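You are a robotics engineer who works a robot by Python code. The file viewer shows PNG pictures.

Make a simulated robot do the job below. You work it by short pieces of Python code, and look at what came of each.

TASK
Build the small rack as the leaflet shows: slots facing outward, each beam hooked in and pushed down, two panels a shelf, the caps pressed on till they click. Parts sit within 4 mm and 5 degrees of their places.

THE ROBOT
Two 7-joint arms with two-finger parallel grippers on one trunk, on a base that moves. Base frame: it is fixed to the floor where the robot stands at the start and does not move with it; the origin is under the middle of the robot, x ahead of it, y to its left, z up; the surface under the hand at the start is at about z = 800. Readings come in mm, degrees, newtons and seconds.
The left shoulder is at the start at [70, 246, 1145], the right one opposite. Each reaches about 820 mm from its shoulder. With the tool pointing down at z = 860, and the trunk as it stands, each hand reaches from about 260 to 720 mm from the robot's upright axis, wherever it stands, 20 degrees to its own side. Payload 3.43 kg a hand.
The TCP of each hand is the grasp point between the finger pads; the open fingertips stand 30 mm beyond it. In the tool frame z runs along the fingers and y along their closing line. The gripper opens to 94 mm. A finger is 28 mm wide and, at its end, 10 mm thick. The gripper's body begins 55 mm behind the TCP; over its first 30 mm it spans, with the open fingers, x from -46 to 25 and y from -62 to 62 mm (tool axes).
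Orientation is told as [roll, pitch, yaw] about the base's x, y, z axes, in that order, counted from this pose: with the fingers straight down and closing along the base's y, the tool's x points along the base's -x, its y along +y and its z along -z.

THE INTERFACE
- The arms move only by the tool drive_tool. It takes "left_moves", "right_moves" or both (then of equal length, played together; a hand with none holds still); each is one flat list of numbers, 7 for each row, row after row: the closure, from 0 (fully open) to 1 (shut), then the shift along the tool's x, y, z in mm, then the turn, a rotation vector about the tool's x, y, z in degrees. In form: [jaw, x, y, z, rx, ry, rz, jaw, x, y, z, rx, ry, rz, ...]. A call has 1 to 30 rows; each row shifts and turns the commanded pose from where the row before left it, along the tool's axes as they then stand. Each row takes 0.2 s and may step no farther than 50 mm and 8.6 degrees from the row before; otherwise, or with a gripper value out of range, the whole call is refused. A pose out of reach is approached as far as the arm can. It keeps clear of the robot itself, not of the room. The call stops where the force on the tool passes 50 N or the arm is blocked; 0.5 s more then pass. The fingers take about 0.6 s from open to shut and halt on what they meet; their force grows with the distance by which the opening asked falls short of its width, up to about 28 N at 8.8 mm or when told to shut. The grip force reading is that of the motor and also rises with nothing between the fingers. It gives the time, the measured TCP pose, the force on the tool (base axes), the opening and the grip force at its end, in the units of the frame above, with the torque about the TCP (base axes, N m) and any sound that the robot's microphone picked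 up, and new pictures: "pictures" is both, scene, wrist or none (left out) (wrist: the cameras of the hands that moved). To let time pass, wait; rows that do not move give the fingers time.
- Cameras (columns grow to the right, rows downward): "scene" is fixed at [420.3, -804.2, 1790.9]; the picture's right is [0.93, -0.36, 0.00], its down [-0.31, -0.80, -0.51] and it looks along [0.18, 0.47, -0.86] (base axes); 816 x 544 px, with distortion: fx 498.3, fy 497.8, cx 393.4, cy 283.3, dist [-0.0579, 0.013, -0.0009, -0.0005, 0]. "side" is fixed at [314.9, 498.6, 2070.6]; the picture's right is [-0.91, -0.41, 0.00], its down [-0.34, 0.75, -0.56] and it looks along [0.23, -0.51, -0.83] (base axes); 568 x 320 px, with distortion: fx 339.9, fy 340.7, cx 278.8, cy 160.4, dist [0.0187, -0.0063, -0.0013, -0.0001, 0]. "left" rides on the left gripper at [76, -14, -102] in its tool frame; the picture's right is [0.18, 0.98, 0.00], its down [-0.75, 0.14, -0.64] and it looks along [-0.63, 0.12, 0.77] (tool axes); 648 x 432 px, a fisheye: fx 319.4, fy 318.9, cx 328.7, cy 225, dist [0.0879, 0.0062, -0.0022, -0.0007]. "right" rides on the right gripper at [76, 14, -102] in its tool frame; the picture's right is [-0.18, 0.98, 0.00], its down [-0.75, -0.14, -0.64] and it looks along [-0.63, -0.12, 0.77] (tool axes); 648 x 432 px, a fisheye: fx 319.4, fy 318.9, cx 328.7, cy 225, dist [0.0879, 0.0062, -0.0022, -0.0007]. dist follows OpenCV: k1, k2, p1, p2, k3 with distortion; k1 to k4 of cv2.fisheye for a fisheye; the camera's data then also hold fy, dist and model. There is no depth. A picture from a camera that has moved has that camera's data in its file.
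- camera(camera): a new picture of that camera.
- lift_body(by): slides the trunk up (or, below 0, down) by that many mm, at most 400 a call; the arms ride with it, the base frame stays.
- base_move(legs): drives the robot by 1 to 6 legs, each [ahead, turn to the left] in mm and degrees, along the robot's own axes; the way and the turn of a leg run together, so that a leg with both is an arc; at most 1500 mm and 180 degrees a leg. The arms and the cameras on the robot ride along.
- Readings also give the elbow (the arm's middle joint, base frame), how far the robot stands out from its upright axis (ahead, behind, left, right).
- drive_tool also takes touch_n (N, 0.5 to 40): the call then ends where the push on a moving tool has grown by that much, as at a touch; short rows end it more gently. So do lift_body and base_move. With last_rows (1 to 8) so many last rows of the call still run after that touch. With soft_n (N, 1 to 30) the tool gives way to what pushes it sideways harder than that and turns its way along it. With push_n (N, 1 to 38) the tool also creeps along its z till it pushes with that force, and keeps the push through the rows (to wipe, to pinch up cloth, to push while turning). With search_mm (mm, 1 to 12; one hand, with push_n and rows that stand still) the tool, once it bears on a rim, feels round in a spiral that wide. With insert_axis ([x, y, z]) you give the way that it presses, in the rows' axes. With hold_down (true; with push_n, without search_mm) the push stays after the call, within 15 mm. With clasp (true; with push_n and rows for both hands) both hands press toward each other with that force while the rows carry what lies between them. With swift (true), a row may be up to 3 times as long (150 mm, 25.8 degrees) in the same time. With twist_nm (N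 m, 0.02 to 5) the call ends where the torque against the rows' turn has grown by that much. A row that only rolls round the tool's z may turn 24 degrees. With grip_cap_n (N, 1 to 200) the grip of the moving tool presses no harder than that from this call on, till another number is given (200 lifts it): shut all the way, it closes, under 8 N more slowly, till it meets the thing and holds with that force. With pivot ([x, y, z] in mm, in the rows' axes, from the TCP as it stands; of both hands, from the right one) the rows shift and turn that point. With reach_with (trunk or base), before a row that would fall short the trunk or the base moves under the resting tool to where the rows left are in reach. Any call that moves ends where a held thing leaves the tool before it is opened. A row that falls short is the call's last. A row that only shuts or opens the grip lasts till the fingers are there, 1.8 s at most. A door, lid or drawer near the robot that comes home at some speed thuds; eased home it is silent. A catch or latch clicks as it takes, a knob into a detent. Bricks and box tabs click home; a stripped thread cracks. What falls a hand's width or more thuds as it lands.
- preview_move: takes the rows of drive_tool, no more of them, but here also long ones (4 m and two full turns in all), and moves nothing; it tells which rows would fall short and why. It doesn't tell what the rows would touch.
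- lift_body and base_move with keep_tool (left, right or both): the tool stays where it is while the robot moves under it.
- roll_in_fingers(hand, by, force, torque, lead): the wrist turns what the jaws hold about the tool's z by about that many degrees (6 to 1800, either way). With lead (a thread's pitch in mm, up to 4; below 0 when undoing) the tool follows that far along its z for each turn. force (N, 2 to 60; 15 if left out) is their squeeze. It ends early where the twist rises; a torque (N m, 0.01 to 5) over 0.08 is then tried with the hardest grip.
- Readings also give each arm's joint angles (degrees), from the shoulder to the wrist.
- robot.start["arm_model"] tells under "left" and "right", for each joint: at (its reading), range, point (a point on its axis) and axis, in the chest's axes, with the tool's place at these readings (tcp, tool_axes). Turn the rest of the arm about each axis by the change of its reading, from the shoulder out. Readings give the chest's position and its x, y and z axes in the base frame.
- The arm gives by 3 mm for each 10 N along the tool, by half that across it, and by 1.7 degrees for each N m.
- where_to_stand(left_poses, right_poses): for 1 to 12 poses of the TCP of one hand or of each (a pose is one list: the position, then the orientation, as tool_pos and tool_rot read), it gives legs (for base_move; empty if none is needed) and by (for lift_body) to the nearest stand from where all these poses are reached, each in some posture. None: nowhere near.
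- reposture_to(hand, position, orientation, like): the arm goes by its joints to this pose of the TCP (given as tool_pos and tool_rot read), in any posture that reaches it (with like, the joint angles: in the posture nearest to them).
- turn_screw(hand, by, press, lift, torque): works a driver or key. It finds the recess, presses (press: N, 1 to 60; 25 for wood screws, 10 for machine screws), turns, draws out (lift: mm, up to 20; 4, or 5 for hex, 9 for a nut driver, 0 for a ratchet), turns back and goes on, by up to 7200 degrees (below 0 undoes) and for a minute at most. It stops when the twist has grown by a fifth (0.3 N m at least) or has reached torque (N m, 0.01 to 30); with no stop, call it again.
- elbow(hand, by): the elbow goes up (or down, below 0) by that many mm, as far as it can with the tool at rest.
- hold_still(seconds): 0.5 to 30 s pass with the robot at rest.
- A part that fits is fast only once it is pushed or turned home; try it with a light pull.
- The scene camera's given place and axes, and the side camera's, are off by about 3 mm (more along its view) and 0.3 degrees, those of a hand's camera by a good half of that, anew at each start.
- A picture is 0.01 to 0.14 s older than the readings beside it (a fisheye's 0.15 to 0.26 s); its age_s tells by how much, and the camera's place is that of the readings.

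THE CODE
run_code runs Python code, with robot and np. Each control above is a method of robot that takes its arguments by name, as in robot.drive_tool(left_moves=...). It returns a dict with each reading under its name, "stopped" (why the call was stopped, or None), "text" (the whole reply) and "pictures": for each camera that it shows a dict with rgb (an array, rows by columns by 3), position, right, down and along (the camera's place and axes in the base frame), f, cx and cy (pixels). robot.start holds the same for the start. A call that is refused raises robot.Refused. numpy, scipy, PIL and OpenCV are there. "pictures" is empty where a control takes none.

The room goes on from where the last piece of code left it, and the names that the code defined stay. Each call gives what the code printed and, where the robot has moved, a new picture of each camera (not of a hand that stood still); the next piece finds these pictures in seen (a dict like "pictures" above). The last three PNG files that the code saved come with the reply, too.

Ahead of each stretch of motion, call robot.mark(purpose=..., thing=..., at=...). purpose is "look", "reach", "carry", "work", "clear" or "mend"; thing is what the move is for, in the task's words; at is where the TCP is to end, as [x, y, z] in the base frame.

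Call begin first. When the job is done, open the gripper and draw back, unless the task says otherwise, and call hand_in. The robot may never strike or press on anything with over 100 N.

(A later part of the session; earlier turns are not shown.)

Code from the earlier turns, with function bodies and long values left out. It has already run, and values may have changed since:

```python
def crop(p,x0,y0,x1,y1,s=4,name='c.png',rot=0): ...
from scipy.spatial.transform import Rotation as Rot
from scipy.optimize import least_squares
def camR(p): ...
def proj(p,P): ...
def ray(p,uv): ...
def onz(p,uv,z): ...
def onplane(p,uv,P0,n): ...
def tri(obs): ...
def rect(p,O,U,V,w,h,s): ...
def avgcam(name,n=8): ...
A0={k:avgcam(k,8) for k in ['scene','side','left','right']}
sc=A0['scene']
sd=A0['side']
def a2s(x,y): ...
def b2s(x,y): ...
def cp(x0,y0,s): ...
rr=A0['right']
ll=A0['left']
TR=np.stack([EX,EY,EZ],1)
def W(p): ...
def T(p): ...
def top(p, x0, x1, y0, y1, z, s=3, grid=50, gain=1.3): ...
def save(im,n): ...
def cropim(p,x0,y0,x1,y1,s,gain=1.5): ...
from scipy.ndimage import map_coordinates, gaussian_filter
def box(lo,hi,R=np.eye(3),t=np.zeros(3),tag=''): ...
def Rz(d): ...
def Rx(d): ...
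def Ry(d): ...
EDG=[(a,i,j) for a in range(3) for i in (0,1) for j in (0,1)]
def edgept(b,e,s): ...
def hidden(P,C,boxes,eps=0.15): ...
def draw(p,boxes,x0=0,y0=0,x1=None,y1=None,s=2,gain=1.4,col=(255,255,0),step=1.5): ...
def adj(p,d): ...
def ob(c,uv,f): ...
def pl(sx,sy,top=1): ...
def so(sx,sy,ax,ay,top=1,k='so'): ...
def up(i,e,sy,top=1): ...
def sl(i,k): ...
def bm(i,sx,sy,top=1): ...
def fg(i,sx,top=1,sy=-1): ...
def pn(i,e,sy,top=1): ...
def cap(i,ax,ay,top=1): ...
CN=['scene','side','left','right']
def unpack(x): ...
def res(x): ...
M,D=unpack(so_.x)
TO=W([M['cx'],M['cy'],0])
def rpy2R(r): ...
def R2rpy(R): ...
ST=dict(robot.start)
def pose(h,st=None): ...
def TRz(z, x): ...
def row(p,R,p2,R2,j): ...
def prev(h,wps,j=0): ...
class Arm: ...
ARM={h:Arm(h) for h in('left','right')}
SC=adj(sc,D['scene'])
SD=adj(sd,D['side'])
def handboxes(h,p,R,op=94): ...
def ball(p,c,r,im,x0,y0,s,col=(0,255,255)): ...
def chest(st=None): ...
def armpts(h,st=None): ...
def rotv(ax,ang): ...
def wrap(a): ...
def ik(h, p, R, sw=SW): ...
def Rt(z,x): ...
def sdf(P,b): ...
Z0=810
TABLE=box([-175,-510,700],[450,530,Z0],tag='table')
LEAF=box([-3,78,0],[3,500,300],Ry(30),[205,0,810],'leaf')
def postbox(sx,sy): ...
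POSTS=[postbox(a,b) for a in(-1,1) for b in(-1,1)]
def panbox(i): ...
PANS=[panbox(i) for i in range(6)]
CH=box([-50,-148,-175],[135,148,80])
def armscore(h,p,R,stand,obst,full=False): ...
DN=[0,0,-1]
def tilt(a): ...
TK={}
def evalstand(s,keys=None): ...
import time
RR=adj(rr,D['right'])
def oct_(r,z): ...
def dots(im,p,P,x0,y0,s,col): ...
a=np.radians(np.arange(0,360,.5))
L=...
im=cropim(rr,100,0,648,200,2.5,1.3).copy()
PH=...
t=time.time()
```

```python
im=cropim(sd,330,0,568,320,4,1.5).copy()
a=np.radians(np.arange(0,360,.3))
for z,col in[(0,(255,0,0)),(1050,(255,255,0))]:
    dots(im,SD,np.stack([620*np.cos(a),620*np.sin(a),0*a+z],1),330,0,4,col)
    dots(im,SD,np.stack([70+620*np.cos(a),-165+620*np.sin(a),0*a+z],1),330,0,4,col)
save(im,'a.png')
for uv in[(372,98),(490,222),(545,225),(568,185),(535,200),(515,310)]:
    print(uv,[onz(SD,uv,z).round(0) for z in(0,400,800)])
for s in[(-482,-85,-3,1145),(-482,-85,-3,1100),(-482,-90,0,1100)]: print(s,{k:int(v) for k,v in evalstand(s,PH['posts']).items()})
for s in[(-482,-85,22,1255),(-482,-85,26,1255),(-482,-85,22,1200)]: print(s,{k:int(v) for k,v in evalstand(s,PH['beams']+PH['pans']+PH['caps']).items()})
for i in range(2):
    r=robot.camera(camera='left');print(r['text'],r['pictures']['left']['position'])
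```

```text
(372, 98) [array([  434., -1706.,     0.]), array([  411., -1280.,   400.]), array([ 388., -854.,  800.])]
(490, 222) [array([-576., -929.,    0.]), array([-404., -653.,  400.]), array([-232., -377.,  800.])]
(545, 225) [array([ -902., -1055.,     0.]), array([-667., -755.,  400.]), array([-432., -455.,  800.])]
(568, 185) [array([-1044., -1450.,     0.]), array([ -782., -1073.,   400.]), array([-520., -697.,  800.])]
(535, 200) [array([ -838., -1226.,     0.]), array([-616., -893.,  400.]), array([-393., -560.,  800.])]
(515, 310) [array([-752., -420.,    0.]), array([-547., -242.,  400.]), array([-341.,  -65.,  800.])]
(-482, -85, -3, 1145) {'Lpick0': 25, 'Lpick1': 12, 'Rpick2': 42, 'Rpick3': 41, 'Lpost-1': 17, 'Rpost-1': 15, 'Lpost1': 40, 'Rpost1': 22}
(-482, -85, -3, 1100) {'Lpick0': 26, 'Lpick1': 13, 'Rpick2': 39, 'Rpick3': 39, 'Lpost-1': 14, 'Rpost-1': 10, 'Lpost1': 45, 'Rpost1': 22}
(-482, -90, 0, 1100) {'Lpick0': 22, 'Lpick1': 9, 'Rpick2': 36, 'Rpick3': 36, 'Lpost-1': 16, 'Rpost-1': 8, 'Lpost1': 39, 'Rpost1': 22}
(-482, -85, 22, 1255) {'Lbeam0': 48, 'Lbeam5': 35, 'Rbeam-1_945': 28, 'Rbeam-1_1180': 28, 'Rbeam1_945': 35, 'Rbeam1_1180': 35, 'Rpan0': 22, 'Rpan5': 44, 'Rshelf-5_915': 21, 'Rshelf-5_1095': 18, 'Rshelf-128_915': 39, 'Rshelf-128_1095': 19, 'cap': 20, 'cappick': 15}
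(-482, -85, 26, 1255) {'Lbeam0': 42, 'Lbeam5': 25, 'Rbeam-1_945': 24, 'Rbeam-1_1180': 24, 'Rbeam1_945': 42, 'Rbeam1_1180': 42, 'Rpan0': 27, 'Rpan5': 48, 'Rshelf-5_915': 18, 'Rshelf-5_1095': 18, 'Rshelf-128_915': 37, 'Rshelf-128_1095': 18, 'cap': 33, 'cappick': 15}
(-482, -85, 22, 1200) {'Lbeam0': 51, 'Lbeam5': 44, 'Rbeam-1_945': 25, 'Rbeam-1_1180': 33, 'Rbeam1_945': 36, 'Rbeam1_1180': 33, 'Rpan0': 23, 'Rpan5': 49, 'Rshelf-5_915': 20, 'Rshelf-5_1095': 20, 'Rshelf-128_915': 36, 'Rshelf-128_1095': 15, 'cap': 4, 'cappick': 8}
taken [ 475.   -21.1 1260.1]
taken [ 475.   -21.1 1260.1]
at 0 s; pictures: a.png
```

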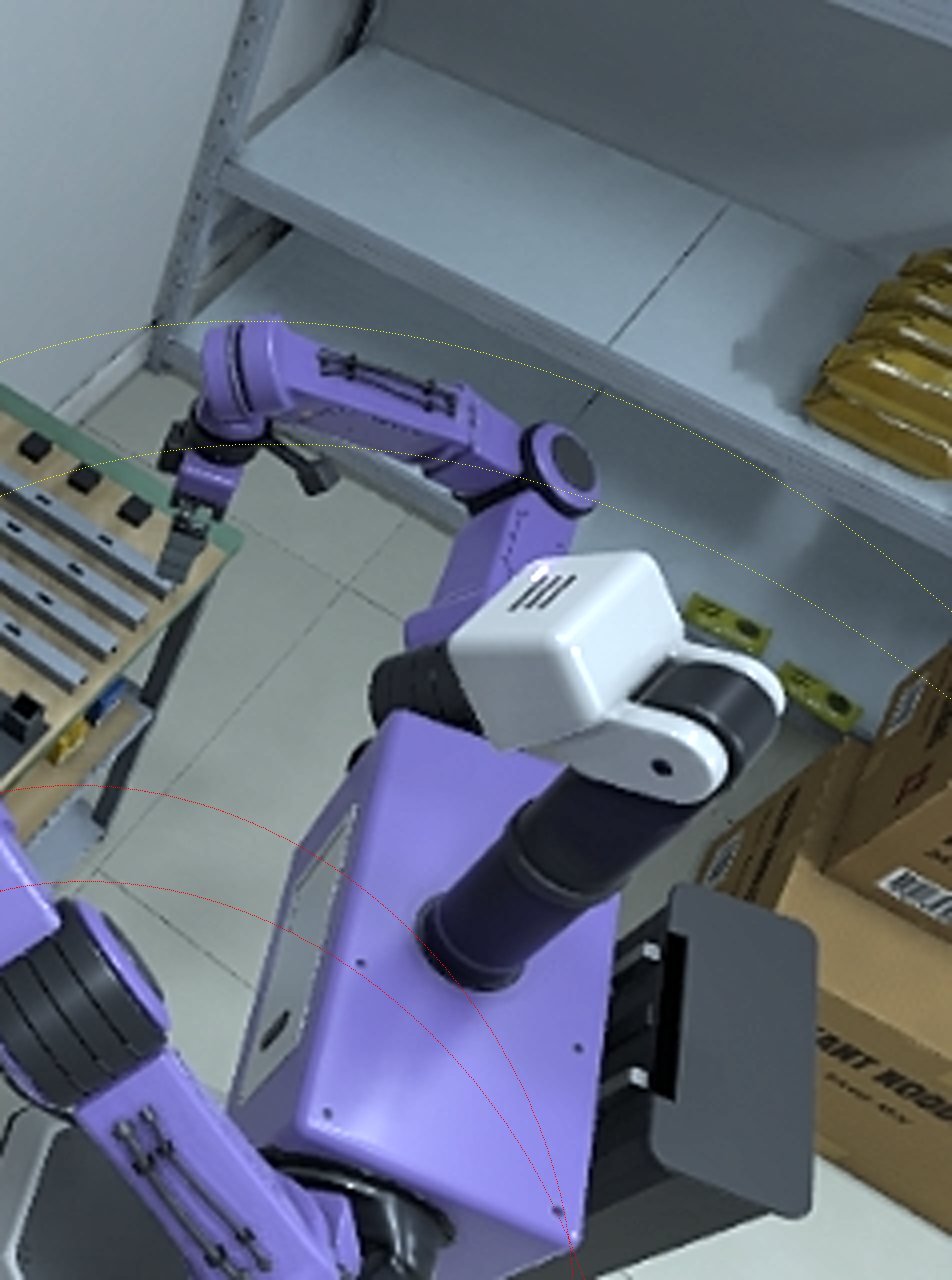

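```python
from scipy.spatial.transform import Slerp
np.set_printoptions(suppress=True,precision=2,linewidth=170)
def tp(h,st=None):
    p,R=pose(h,st);return T(p),TR.T@R
def upd(r):
    global ST
    ST={**ST,**{k:v for k,v in r.items() if k!='pictures'}};return r
def stand():
    c,Rc=chest();t=T(c);return (t[0],t[1],np.degrees(np.arctan2((TR.T@Rc)[1,0],(TR.T@Rc)[0,0])),t[2])
def rv(R): return Rot.from_matrix(R).as_rotvec(degrees=True)
robot.mark(purpose='reach',thing='uprights',at=[float(v) for v in W([68,-121,1157])])
r=upd(robot.base_move(legs=[[0,-64],[181,0],[0,42.4]]))
print(r['text']);print(stand())
for h in ARM: print(h,tp(h))
```

```text
t: 6.4
left_tool_pos: [584.9, -378.5, 1156.0]
left_tool_rot: [0.0, 0.1, -22.3]
left_wrist_force: [0.5, 0.4, -0.3]
left_moment: [0.03, 0.0, -0.01]
left_opening: 94.1
left_grasp_force: 0.0
left_joint angles: [136.2, -5.8, 44.5, 56.0, 7.6, -105.4, 72.7]
left_elbow: [417.7, -90.0, 1334.4]
right_tool_pos: [209.2, -655.3, 1083.7]
right_tool_rot: [0.0, 0.0, -22.3]
right_wrist_force: [-0.6, 0.2, -0.3]
right_moment: [0.05, -0.01, -0.02]
right_opening: 94.0
right_grasp_force: 0.1
right_joint angles: [123.6, 103.5, 85.4, 131.4, -8.9, -156.4, 98.7]
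right_elbow: [-89.7, -673.5, 1123.3]
trunk travel left (down, up): [-725.0, 115.0]
robot x, y, heading: [78.8, -167.9, -22.5]
stands out: [605.0, 272.0, 309.0, 601.0]
chest position: [78.0, -163.3, 1145.3]
chest axes: [[0.9252, -0.3794, 0.0], [0.3794, 0.9252, 0.0007], [-0.0003, -0.0007, 1.0]]
(np.float64(-484.3320965821826), np.float64(-83.13959495588502), np.float64(-3.697234154912), np.float64(1145.3))
left (array([  64.73, -125.42, 1156.  ]), array([[-1.  ,  0.06, -0.  ],
       [ 0.06,  1.  ,  0.  ],
       [ 0.  ,  0.  , -1.  ]]))
right (array([-203.06, -507.59, 1083.7 ]), array([[-1.  ,  0.06,  0.  ],
       [ 0.06,  1.  ,  0.  ],
       [ 0.  ,  0.  , -1.  ]]))
at 6 s; pictures: scene, right, left, side
```

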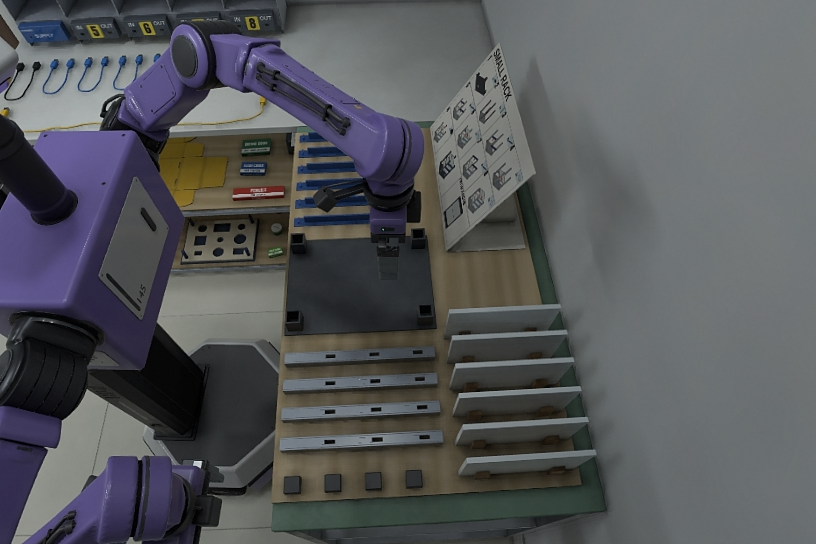

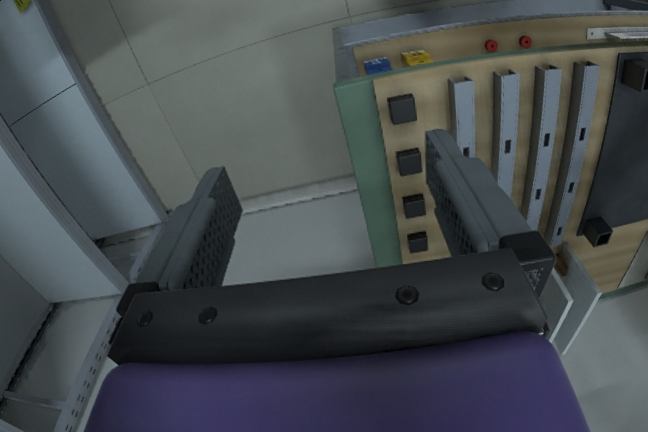

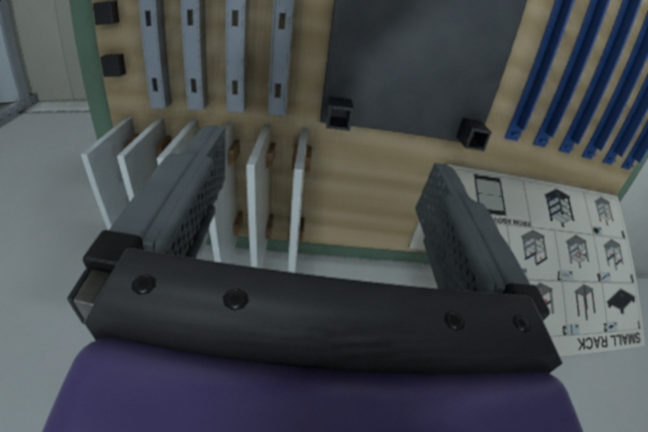

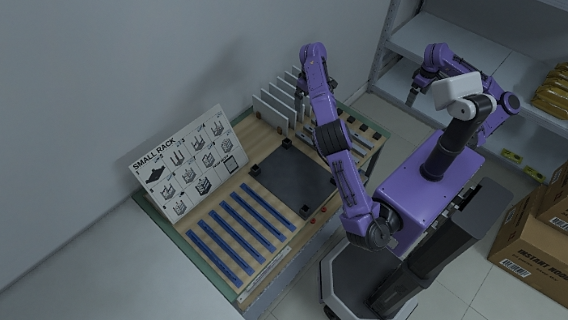

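```python
def toT(p):
    q=dict(p);q['position']=T(p['position'])
    for k in('right','down','along'): q[k]=TR.T@np.asarray(p[k],float)
    R=camR(q);u,s,vt=np.linalg.svd(R);q['right'],q['down'],q['along']=u@vt
    return q
def armboxes(st):
    B=[]
    for h in ARM:
        p,R=tp(h,st);B+=handboxes(h,p,R,st[h+'_opening'])
        P=T(armpts(h,st))
        for a,b,r in[(P[1],P[3],62),(P[3],P[5],52),(P[5],P[6],45)]:
            L=np.linalg.norm(b-a);B.append(box([-r,-r,-r],[r,r,L+r*.9],Rt(b-a,[.1,.2,1]),a,'arm'))
    c,Rc=chest(st);B.append(box([-60,-150,-180],[140,150,450],TR.T@Rc,T(c),'chest'))
    return B
VIEWS=[]
def snap(c,n=4,add=True,tag=''):
    p=toT(avgcam(c,n));v=dict(c=c,p=p,st=dict(ST),tag=tag)
    if add: VIEWS.append(v)
    return v
for c in CN: VIEWS.append(dict(c=c,p=toT(A0[c]),st=dict(robot.start),tag='start'))
for c in CN: snap(c,6,tag='standA')
PM=dict(z0=810,cx=0,cy=0,yaw=0,pl=328,pw=248,pt=6,sx=140,sy=100,so=32,si=24,sh=45,
 ux=-156.6,uy=-185.6,up=58,ul=310,uw=22,ud=22,s1=95,sp=90,sl=20,sw=8,uyaw=0,
 bx=-7.1,by=180.9,bp=58,bl=304,bw=25,bt=3,fl=249,fh=24.5,fy=.6,ft=3,byaw=0,hx=140,hy=1,hw=4,
 qx=177.5,qy=-144.3,qp=56,ql=220.7,qh=122,qt=9.2,qyaw=0,cpx=-131.8,cpy=-431.2,cpp=75,cw=29.3,ch=15.3)
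def hole(lo,hi,R,t,tag):
    b=box(lo,hi,R,t,tag);b['ghost']=True;return b
def m_plate(m):
    R=Rz(m['yaw']);t=[m['cx'],m['cy'],m['z0']];B=[box([-m['pl']/2,-m['pw']/2,0],[m['pl']/2,m['pw']/2,m['pt']],R,t,'plate')]
    for a in(-1,1):
        for b in(-1,1):
            c=np.array([a*m['sx'],b*m['sy'],0]);B.append(box(c+[-m['so']/2,-m['so']/2,m['pt']],c+[m['so']/2,m['so']/2,m['sh']],R,t,'socket'))
            B.append(hole(c+[-m['si']/2,-m['si']/2,m['sh']],c+[m['si']/2,m['si']/2,m['sh']+.01],R,t,'mouth'))
    return B
def m_post(m,R,t):
    # own frame: x along from the foot, z out of the slotted face (face at z=0)
    B=[box([0,-m['uw']/2,-m['ud']],[m['ul'],m['uw']/2,0],R,t,'post')]
    for k in range(3):
        x=m['s1']+k*m['sp'];B.append(hole([x-m['sl']/2,-m['sw']/2,0],[x+m['sl']/2,m['sw']/2,.01],R,t,'slot'))
    return B
def m_beam(m,R,t):
    # own frame: x along, y = down, z = inward, back of the web at z=0
    return [box([-m['bl']/2,-m['bw']/2,0],[m['bl']/2,m['bw']/2,m['bt']],R,t,'web'),box([-m['fl']/2,m['fy']-m['ft']/2,m['bt']],[m['fl']/2,m['fy']+m['ft']/2,m['fh']],R,t,'ledge')]
def m_table(m,posts=range(4),beams=range(6),pans=range(6),caps=range(4)):
    B=m_plate(m);z=m['z0']
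    for i in posts: B+=m_post(m,Rz(m['uyaw']),Rz(m['uyaw'])@[m['ux'],m['uy']-i*m['up'],z+m['ud']])
    for i in beams: B+=m_beam(m,Rz(m['byaw']),Rz(m['byaw'])@[m['bx'],m['by']+i*m['bp'],z])
    for i in pans: B.append(box([m['qx'],m['qy']-i*m['qp']-m['qt']/2,z],[m['qx']+m['ql'],m['qy']-i*m['qp']+m['qt']/2,z+m['qh']],Rz(m['qyaw']),np.zeros(3),'panel'))
    for i in caps: B.append(box([-m['cw']/2,-m['cw']/2,0],[m['cw']/2,m['cw']/2,m['ch']],np.eye(3),[m['cpx']+i*m['cpp'],m['cpy'],z],'cap'))
    return B
from scipy.spatial import cKDTree
def measure(p,B,occ,rng=2.5,step=3.,sep=2.6,thr=3.5,tags=None):
    # finds picture edges near the model's visible edges
    im=gaussian_filter(p['rgb'].astype(np.float32),(.5,.5,0));H,Wd=im.shape[:2];S=[]
    for bi,b in enumerate(B):
        for e in EDG:
            L=b['hi'][e[0]]-b['lo'][e[0]]
            if L<1 or (b.get('ghost') and (e[1] if e[0]==2 else e[2])==0): continue
            P=edgept(b,e,[0,.5,1]);
            if ((P-p['position'])@p['along']).max()<0: continue
            uv=proj(p,P);n=int(min(400,np.linalg.norm(np.diff(uv,axis=0),axis=1).sum()))
            if n<4: continue
            s=(np.arange(n)+.5)/n;P=edgept(b,e,s);uv=proj(p,P);tg=proj(p,edgept(b,e,s+1e-3))-uv;tg/=np.linalg.norm(tg,axis=1)[:,None]
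            use=(np.minimum(np.arange(n),n-1-np.arange(n))>=1.5)&(np.arange(n)%int(step)==2%int(step))&(tags is None or b['tag'] in tags)&(not b.get('skip'))
            S.append((np.full(n,bi),np.tile(e,(n,1)),s,P,uv,tg,use))
    bi,e,s,P,uv,tg,use=[np.concatenate(x) for x in zip(*S)]
    k=(uv[:,0]>4)&(uv[:,0]<Wd-5)&(uv[:,1]>4)&(uv[:,1]<H-5)&((P-p['position'])@p['along']>5)
    k[k]=~hidden(P[k],p['position'],B);bi,e,s,P,uv,tg,use=[x[k] for x in(bi,e,s,P,uv,tg,use)]
    nr=np.stack([-tg[:,1],tg[:,0]],1);tree=cKDTree(uv);eid=bi*100+e[:,0]*4+e[:,1]*2+e[:,2]
    idx=np.where(use)[0];idx=idx[~hidden(P[idx],p['position'],occ,-2.5)]
    keep=[i for i,nb in zip(idx,tree.query_ball_point(uv[idx],sep)) if not np.any((eid[nb]!=eid[i])&(np.abs(tg[nb]@tg[i])>.8)&(np.abs((uv[nb]-uv[i])@nr[i])>.35))]
    idx=np.array(keep,int)
    if len(idx)==0: return None
    ts=np.arange(-rng-.5,rng+.51,.25);pr=0
    for o in(-1,0,1):
        Q=uv[idx,None]+ts[None,:,None]*nr[idx,None]+o*tg[idx,None]
        pr=pr+np.stack([map_coordinates(im[...,c],[Q[...,1],Q[...,0]],order=3,prefilter=True) for c in range(3)],-1)/3
    g=np.linalg.norm(pr[:,4:]-pr[:,:-4],axis=-1);tc=ts[2:-2];j=g.argmax(1);ok=(j>0)&(j<len(tc)-1)&(g.max(1)>thr)
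    j=np.clip(j,1,len(tc)-2);ar=np.arange(len(j));a,b_,c=g[ar,j-1],g[ar,j],g[ar,j+1];d=tc[j]+.25*.5*(a-c)/np.minimum(a-2*b_+c,-1e-6)
    idx=idx[ok];d=d[ok]
    fr=np.zeros((len(idx),3))
    for n_,i in enumerate(idx):
        o=[k for k in range(3) if k!=e[i,0]];fr[n_,e[i,0]]=s[i];fr[n_,o[0]]=e[i,1];fr[n_,o[1]]=e[i,2]
    cnt=np.bincount(eid[idx])[eid[idx]]
    return dict(bi=bi[idx],fr=fr,uv=uv[idx]+d[:,None]*nr[idx],nr=nr[idx],w=np.minimum(1,np.sqrt(5/cnt))*np.minimum(1,b_[ok]/12),d=d)
def bpts(B,o):
    lo=np.array([b['lo'] for b in B])[o['bi']];hi=np.array([b['hi'] for b in B])[o['bi']];R=np.array([b['R'] for b in B])[o['bi']];t=np.array([b['t'] for b in B])[o['bi']]
    return np.einsum('nij,nj->ni',R,lo+o['fr']*(hi-lo))+t
DC={c:D[c].copy() for c in CN}
def vcam(v,dc=None,dv=None):
    dc=DC[v['c']] if dc is None else dc;dv=v.get('dv',np.zeros(6)) if dv is None else dv
    return adj(v['p'],dc+dv)
def occl(v): 
    B=armboxes(v['st'])+[LEAF]
    return [b for b in B if sdf(v['p']['position'],b)>3]+v.get('occ',[])
def gn(f,x,it=3,eps=1e-3):
    for _ in range(it):
        r,nrob=f(x);J=np.stack([(f(x+eps*np.eye(len(x))[i])[0]-r)/eps for i in range(len(x))],1)
        dx=np.zeros(len(x))
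        for _ in range(8):
            rr_=r+J@dx;w=np.ones(len(r));w[:nrob]=1/(1+(rr_[:nrob]/1.2)**2)
            Hs=J.T@(J*w[:,None]);dx=-np.linalg.solve(Hs,J.T@(w*r))
        x=x+dx
    return x,np.sqrt(np.diag(np.linalg.inv(Hs)))
def bundle(views,free=None,rounds=(3,2,1.5),prior={}):
    free=free or list(PM);hv=[v for v in views if v['c'] in ARM];n=len(free);P00=dict(PM)
    for rng in rounds:
        obs=[measure(vcam(v),v.get('model',m_table)(PM),occl(v),rng) for v in views]
        def f(x):
            m=dict(PM);m.update(zip(free,x[:n]));dc={c:x[n+6*i:n+6*i+6] for i,c in enumerate(CN)};r=[];pr=[];k=n+24;cache={}
            for v,o in zip(views,obs):
                dv=np.zeros(6)
                if v['c'] in ARM: dv=x[k:k+6];k+=6;pr.append(dv/np.array([.5,.5,.5,.08,.08,.08]))
                if o is None: continue
                mf=v.get('model',m_table)
                if mf not in cache: cache[mf]=mf(m)
                r.append(((proj(vcam(v,dc[v['c']],dv),bpts(cache[mf],o))-o['uv'])*o['nr']).sum(1)*o['w']/.35)
            for c in CN:
                kk=1 if c in('scene','side') else .55;pr.append(dc[c]/np.array([2*kk,2*kk,4*kk,.25*kk,.25*kk,.25*kk]))
            pr.append(np.array([(m[k]-prior.get(k,(P00[k],3))[0])/prior.get(k,(0,3))[1] for k in free]))
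            r=np.concatenate(r);return np.concatenate([r]+pr),len(r)
        x=np.concatenate([[PM[k] for k in free]]+[DC[c] for c in CN]+[v.get('dv',np.zeros(6)) for v in hv])
        x,sg=gn(f,x,1)
        PM.update(zip(free,map(float,x[:n])))
        for i,c in enumerate(CN): DC[c]=x[n+6*i:n+6*i+6]
        for i,v in enumerate(hv): v['dv']=x[n+24+6*i:n+30+6*i]
        r,nr_=f(x);print('n',nr_,'med',np.median(np.abs(r[:nr_]))*.35)
    print(' '.join('%s=%.1f(%.1f)'%(k,PM[k],sg[i]) if 'yaw' not in k else '%s=%.2f'%(k,PM[k]) for i,k in enumerate(free)));print(DC);print([v['dv'] for v in hv])
t=time.time();bundle(VIEWS);print(time.time()-t)
v=VIEWS[6];save(draw(vcam(v),m_table(PM),60,0,648,280,2.5),'a.png')
save(cropim(v['p'],440,160,648,360,7)[::-1,::-1],'b.png')
v=VIEWS[7];save(draw(vcam(v),m_table(PM),360,40,648,300,4),'c.png')
```

```text
n 6990 med 0.05916272916905096
n 8631 med 0.05286033572040728
n 8982 med 0.053675658934388346
z0=810.3(1.2) cx=-1.2(0.8) cy=-0.9(0.7) yaw=-0.11 pl=329.8(0.5) pw=249.4(0.4) pt=4.8(0.2) sx=140.2(0.2) sy=100.3(0.2) so=31.7(0.1) si=24.5(0.3) sh=44.9(0.3) ux=-158.5(0.7) uy=-186.1(0.6) up=58.1(0.1) ul=310.3(0.5) uw=24.2(0.1) ud=22.9(0.1) s1=95.4(0.2) sp=90.0(0.2) sl=19.2(0.2) sw=7.4(0.1) uyaw=-0.08 bx=-8.7(0.8) by=181.5(0.8) bp=58.1(0.1) bl=304.7(0.5) bw=26.4(0.1) bt=0.8(0.2) fl=250.3(0.4) fh=24.5(3.0) fy=-0.2(1.1) ft=2.9(2.1) byaw=-0.17 hx=140.0(3.0) hy=1.0(3.0) hw=4.0(3.0) qx=177.2(1.0) qy=-146.1(0.7) qp=56.1(0.1) ql=220.5(0.4) qh=124.0(0.3) qt=9.8(0.1) qyaw=-0.11 cpx=-134.0(0.7) cpy=-433.3(0.7) cpp=75.0(0.1) cw=30.1(0.1) ch=15.4(0.2)
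{'scene': array([ 2.09, -1.93, -2.99, -0.02,  0.1 ,  0.25]), 'side': array([ 0.33,  1.01, -2.1 ,  0.13,  0.36, -0.18]), 'left': array([ 1.01, -0.52,  2.89,  0.09,  0.01,  0.03]), 'right': array([ 1.78, -0.21, -2.81,  0.01, -0.16, -0.01])}
[array([ 0.2 , -0.41, -0.48,  0.02,  0.09,  0.09]), array([-0.49, -0.18, -1.04,  0.08, -0.04,  0.07]), array([ 0.  ,  0.31,  0.63,  0.01, -0.09, -0.08]), array([ 0.86,  0.13,  0.9 , -0.08, -0.02, -0.07])]
19.14522671699524
at 6 s; pictures: a.png, b.png, c.png
```

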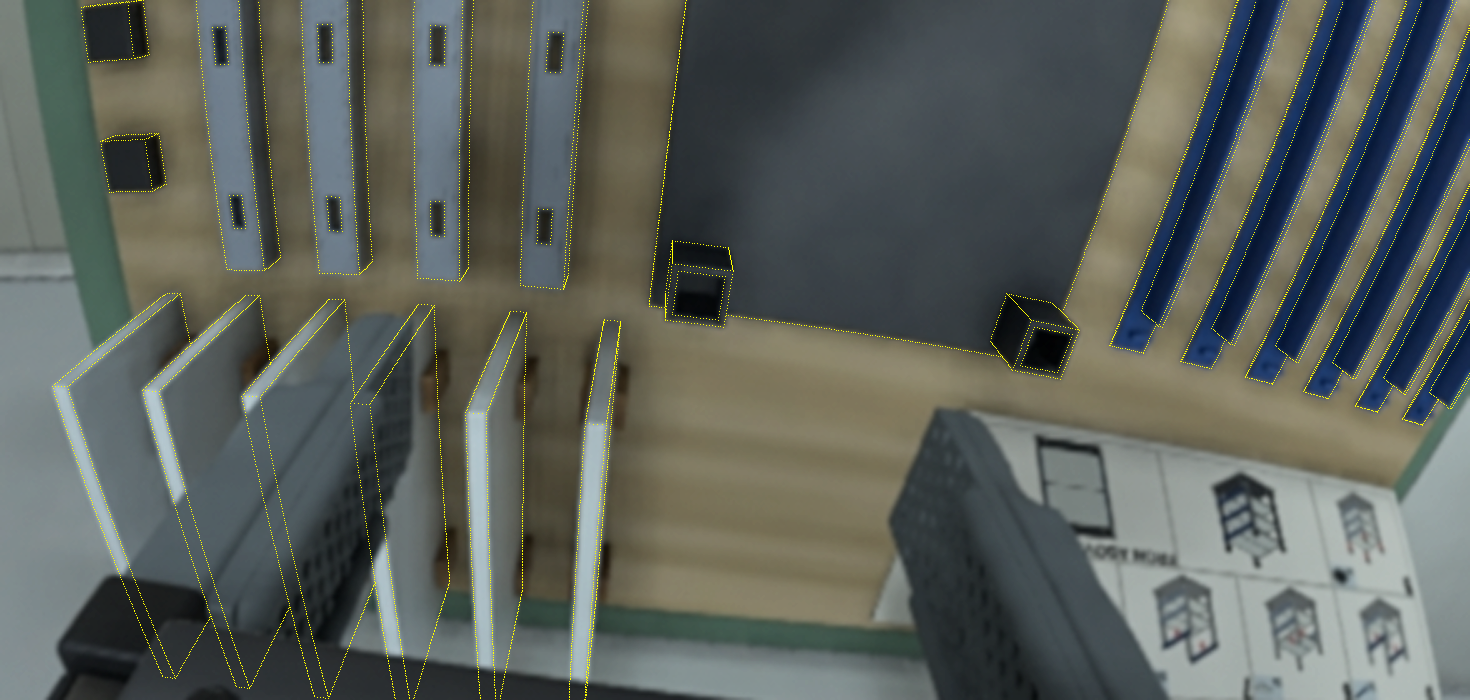

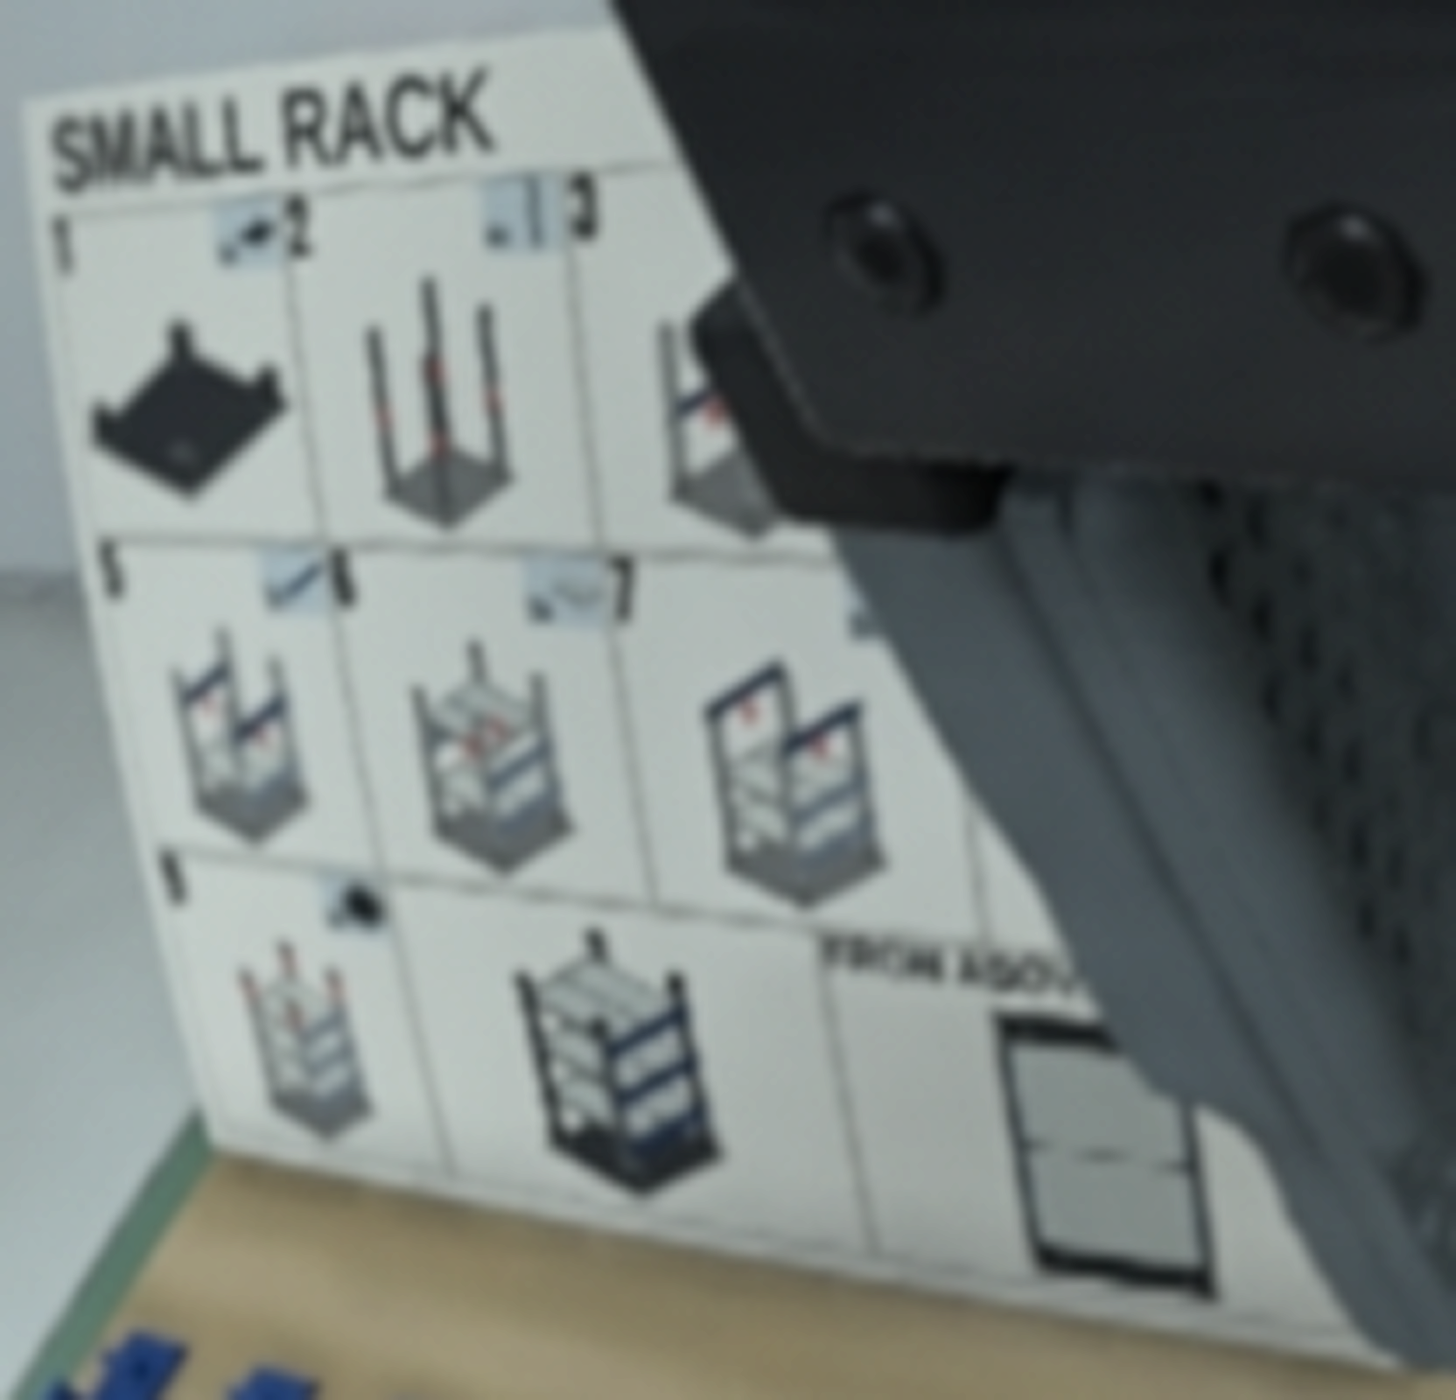

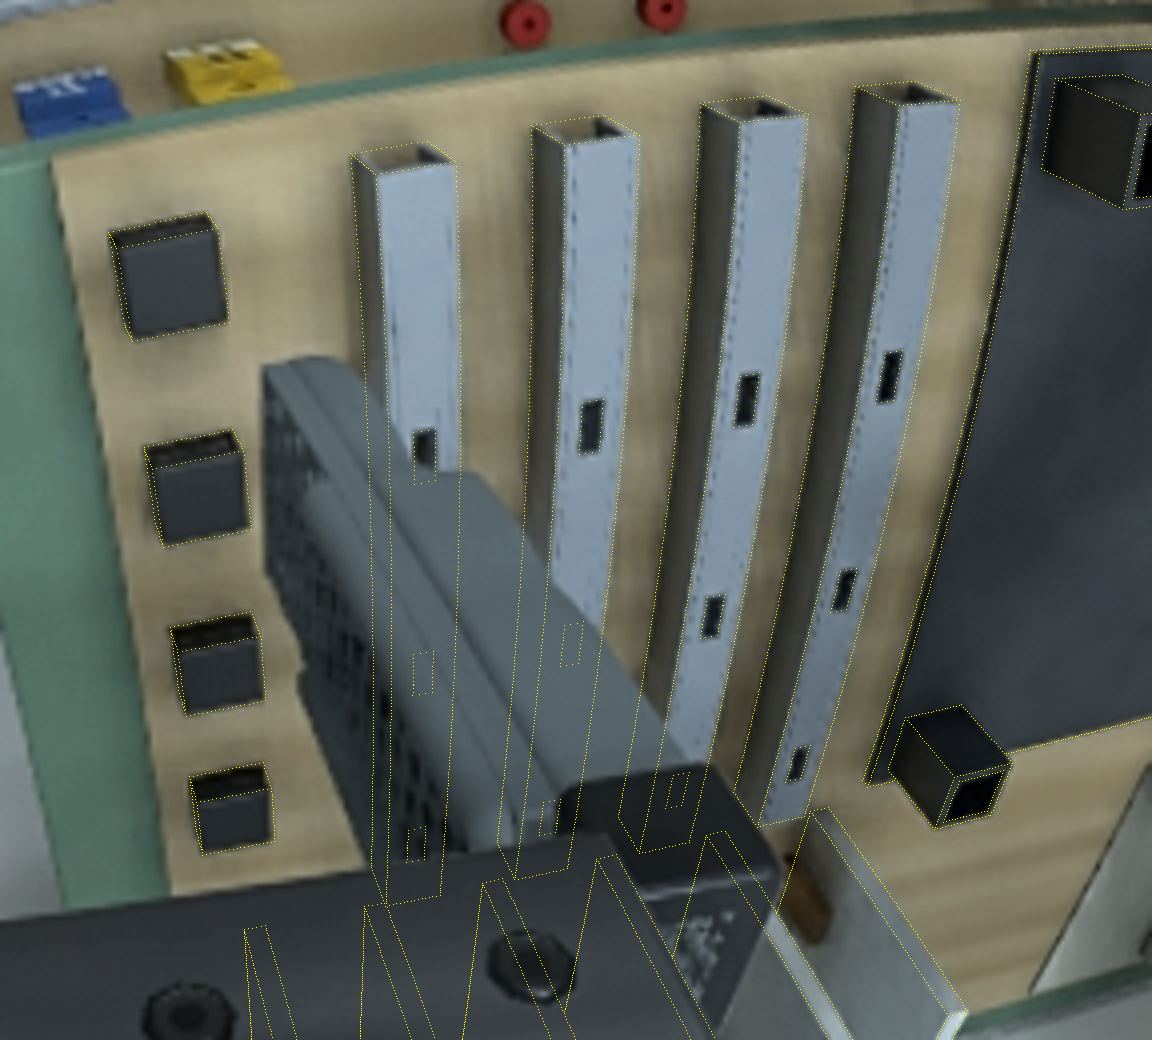

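```python
def toolcam(v,dc=None):
    # camera in the tool frame
    h=v['c'];s=-1 if h=='left' else 1;p=dict(v['p']);p['position']=np.array([76,14.*s,-102]);p['right'],p['down'],p['along']=RCAM[h].T
    return adj(p,DC[h] if dc is None else dc)
RCAM={}
for h in ARM:
    Rs=[];ps=[]
    for v in VIEWS:
        if v['c']==h:
            p,R=tp(h,v['st']);Rs.append(R.T@camR(v['p']).T);ps.append(R.T@(v['p']['position']-p))
    RCAM[h]=Rot.from_matrix(Rs).mean().as_matrix();print(h,ps,RCAM[h].T.round(4),[rv(RCAM[h].T@R) for R in Rs])
ims=[]
for v in(VIEWS[6],VIEWS[7]):
    B=[box([-14,a,-20],[14,a+10,30]) for a in(-57,47)]
    ims.append(np.concatenate([draw(toolcam(v),B,x,110,x+70,240,10,2,step=.5) for x in(185,400)],1))
save(ims[0],'a.png');save(ims[1],'b.png')
```

```text
left [array([  76. ,  -13.9, -103.4]), array([  77.16,  -14.17, -103.57])] [[ 0.18  0.98 -0.  ]
 [-0.75  0.14 -0.64]
 [-0.63  0.12  0.77]] [array([ 0.06, -0.06, -0.06]), array([-0.06,  0.06,  0.06])]
right [array([  76.73,   14.77, -101.6 ]), array([  77.3 ,   14.02, -103.6 ])] [[-0.18  0.98 -0.  ]
 [-0.75 -0.14 -0.64]
 [-0.63 -0.12  0.77]] [array([-0.05,  0.04, -0.09]), array([ 0.05, -0.04,  0.09])]
at 6 s; pictures: a.png, b.png
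```

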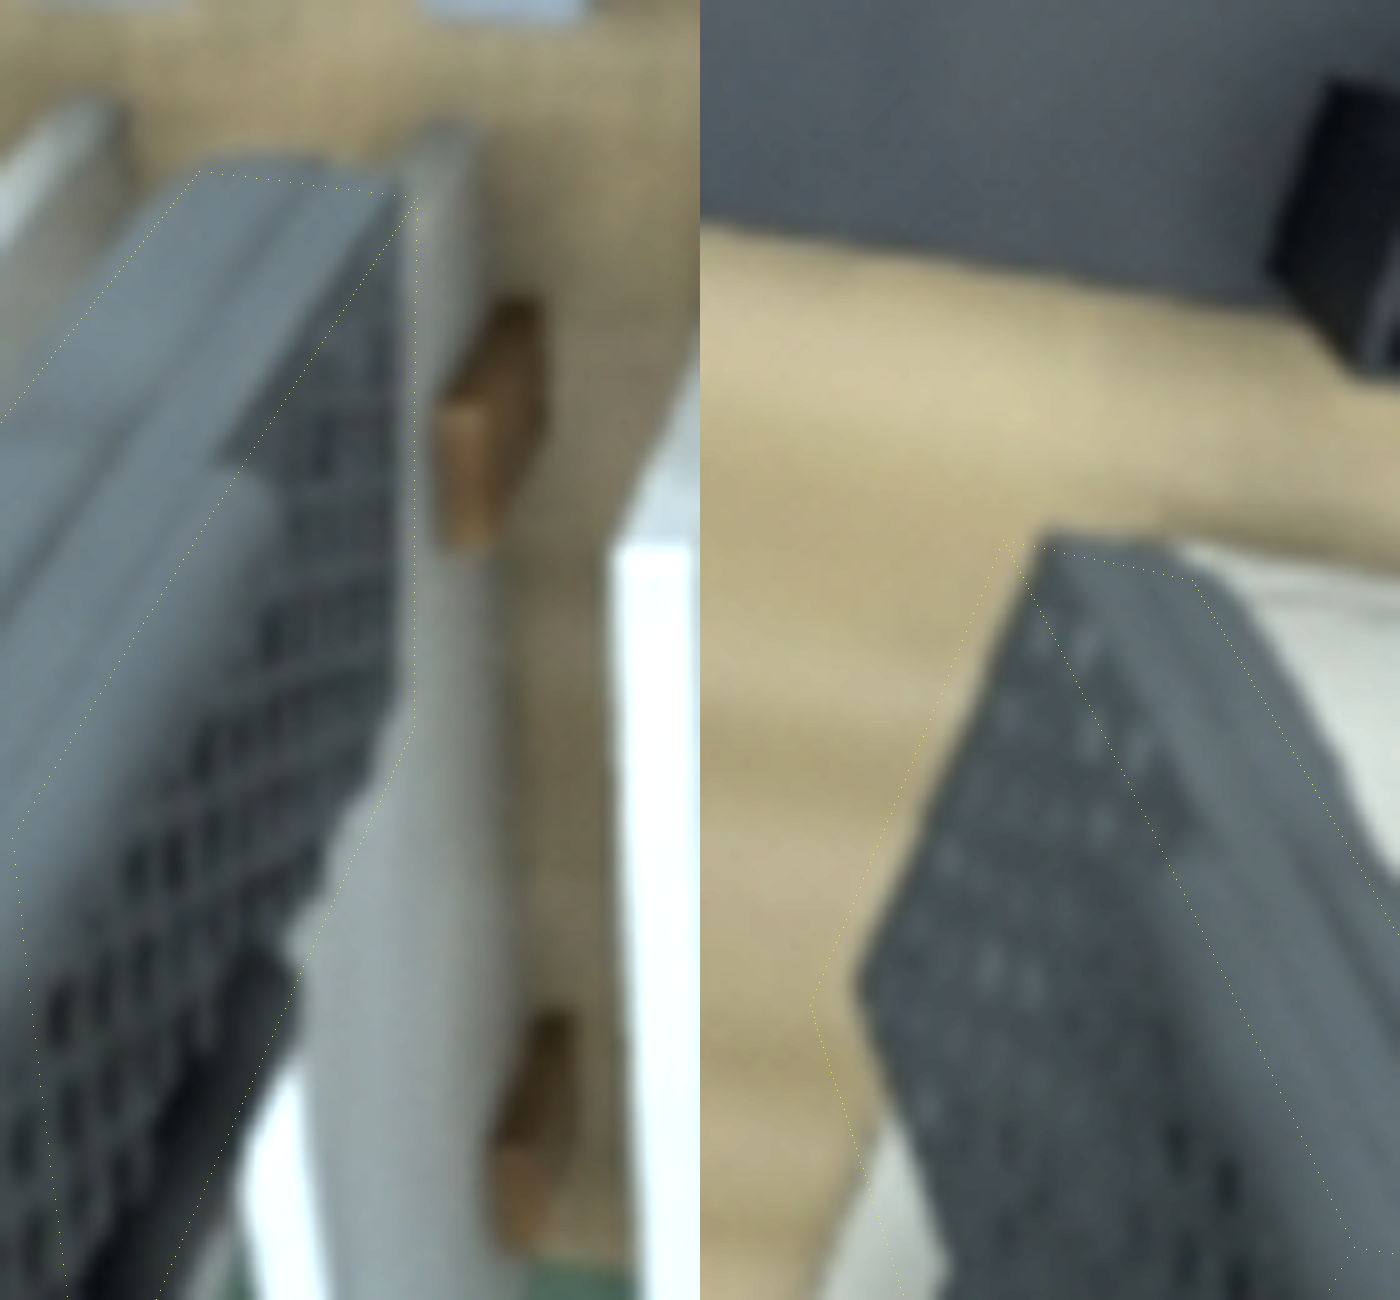

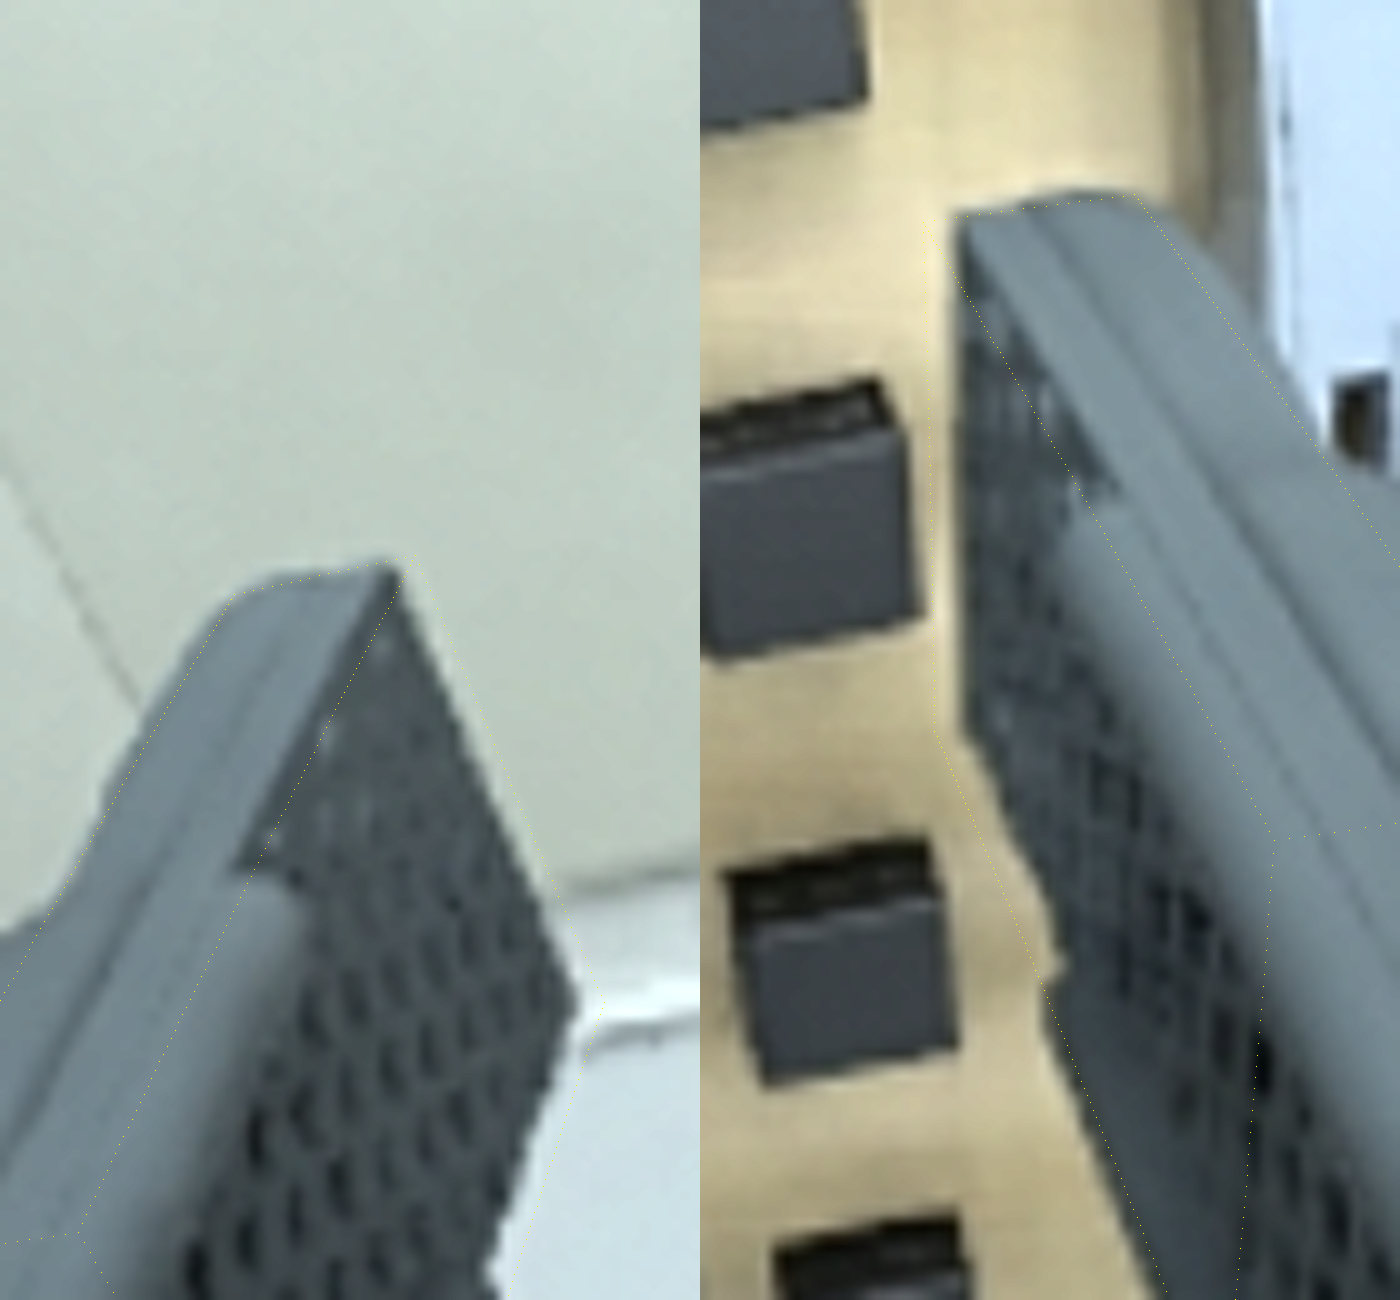

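```python
f1=cp(185,110,10);f2=lambda x,y:cp(400,110,10)(x-700,y)
FO={'tipF':[('left',-1,f1(396,172)),('left',1,f2(1040,528)),('right',-1,f1(396,563)),('right',1,f2(954,214))],
'tipB':[('left',-1,f1(396,702)),('left',1,f2(855,985)),('right',-1,f1(579,1005)),('right',1,f2(965,737))],
'stepF':[('left',-1,f1(222,463)),('left',1,f2(1203,825)),('right',-1,f1(232,863)),('right',1,f2(1122,490))],
'padF':[('left',-1,f1(277,492)),('left',1,f2(1148,868)),('right',-1,f1(303,905)),('right',1,f2(1063,530))],
'stepB':[('left',-1,f1(286,945)),('left',1,f2(950,1260)),('right',-1,f1(490,1270)),('right',1,f2(1064,968))],
'padB':[('left',-1,f1(302,985)),('right',1,f2(1041,995))]}
VV={'left':VIEWS[6],'right':VIEWS[7]}
def fres(x):
    r=[];cams={h:toolcam(VV[h],x[6*i:6*i+6]) for i,h in enumerate(ARM)};X=x[12:].reshape(-1,3)
    for P,(k,o) in zip(X,FO.items()):
        for h,s,uv in o: r+=list((proj(cams[h],P*[1,s,1])-uv)/(.4 if 'tip' in k else 1))
    for i in range(2): r+=list(x[6*i:6*i+6]/np.array([1.1,1.1,2,.14,.14,.14]))
    r+=[(X[0,2]-X[1,2])/.2,(X[0,1]-X[1,1])/.1,(X[0,0]+X[1,0])/.5,(X[2,2]-X[4,2])/.3,(X[2,1]-X[4,1])/.2,(X[3,1]-X[5,1])/.3,(X[3,2]-X[5,2])/.5]
    return np.array(r)
x0=np.concatenate([np.zeros(12),[14,47,30,-14,47,30,14,47,10,14,46,10,-14,47,10,-14,46,10]])
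s_=least_squares(fres,x0);print(s_.x[:12].reshape(2,6));print(dict(zip(FO,s_.x[12:].reshape(-1,3))));print(s_.fun.round(1))
```

```text
[[ 0.43  0.24  3.18 -0.06 -0.02  0.08]
 [ 1.02 -0.05 -2.67  0.03  0.03  0.03]]
{'tipF': array([13.93, 48.26, 29.64]), 'tipB': array([-13.89,  48.31,  29.53]), 'stepF': array([13.65, 47.8 ,  4.34]), 'padF': array([12.78, 45.47,  2.56]), 'stepB': array([-10.69,  47.3 ,   4.85]), 'padB': array([-10.09,  45.33,   2.67])}
[ 0.6  0.2  0.8 -0.9 -0.8 -0.2  0.6  1.5  0.1  0.  -1.5  1.   0.4  0.8  0.1 -2.3  1.  -1.6 -1.1  0.6  2.1 -0.2 -1.7 -0.1  0.1  0.6 -0.2 -0.4 -0.6 -1.3 -0.3  0.9 -1.5
  1.   1.4  0.  -1.9  0.   1.3  0.5 -0.1 -0.4  0.6  0.4  0.4  0.2  1.6 -0.4 -0.1  0.6  0.9 -0.  -1.3  0.2  0.2  0.2  0.6 -0.5  0.1 -1.7  2.5  0.5 -0.2]
at 6 s; pictures: none, as the robot has not moved
```

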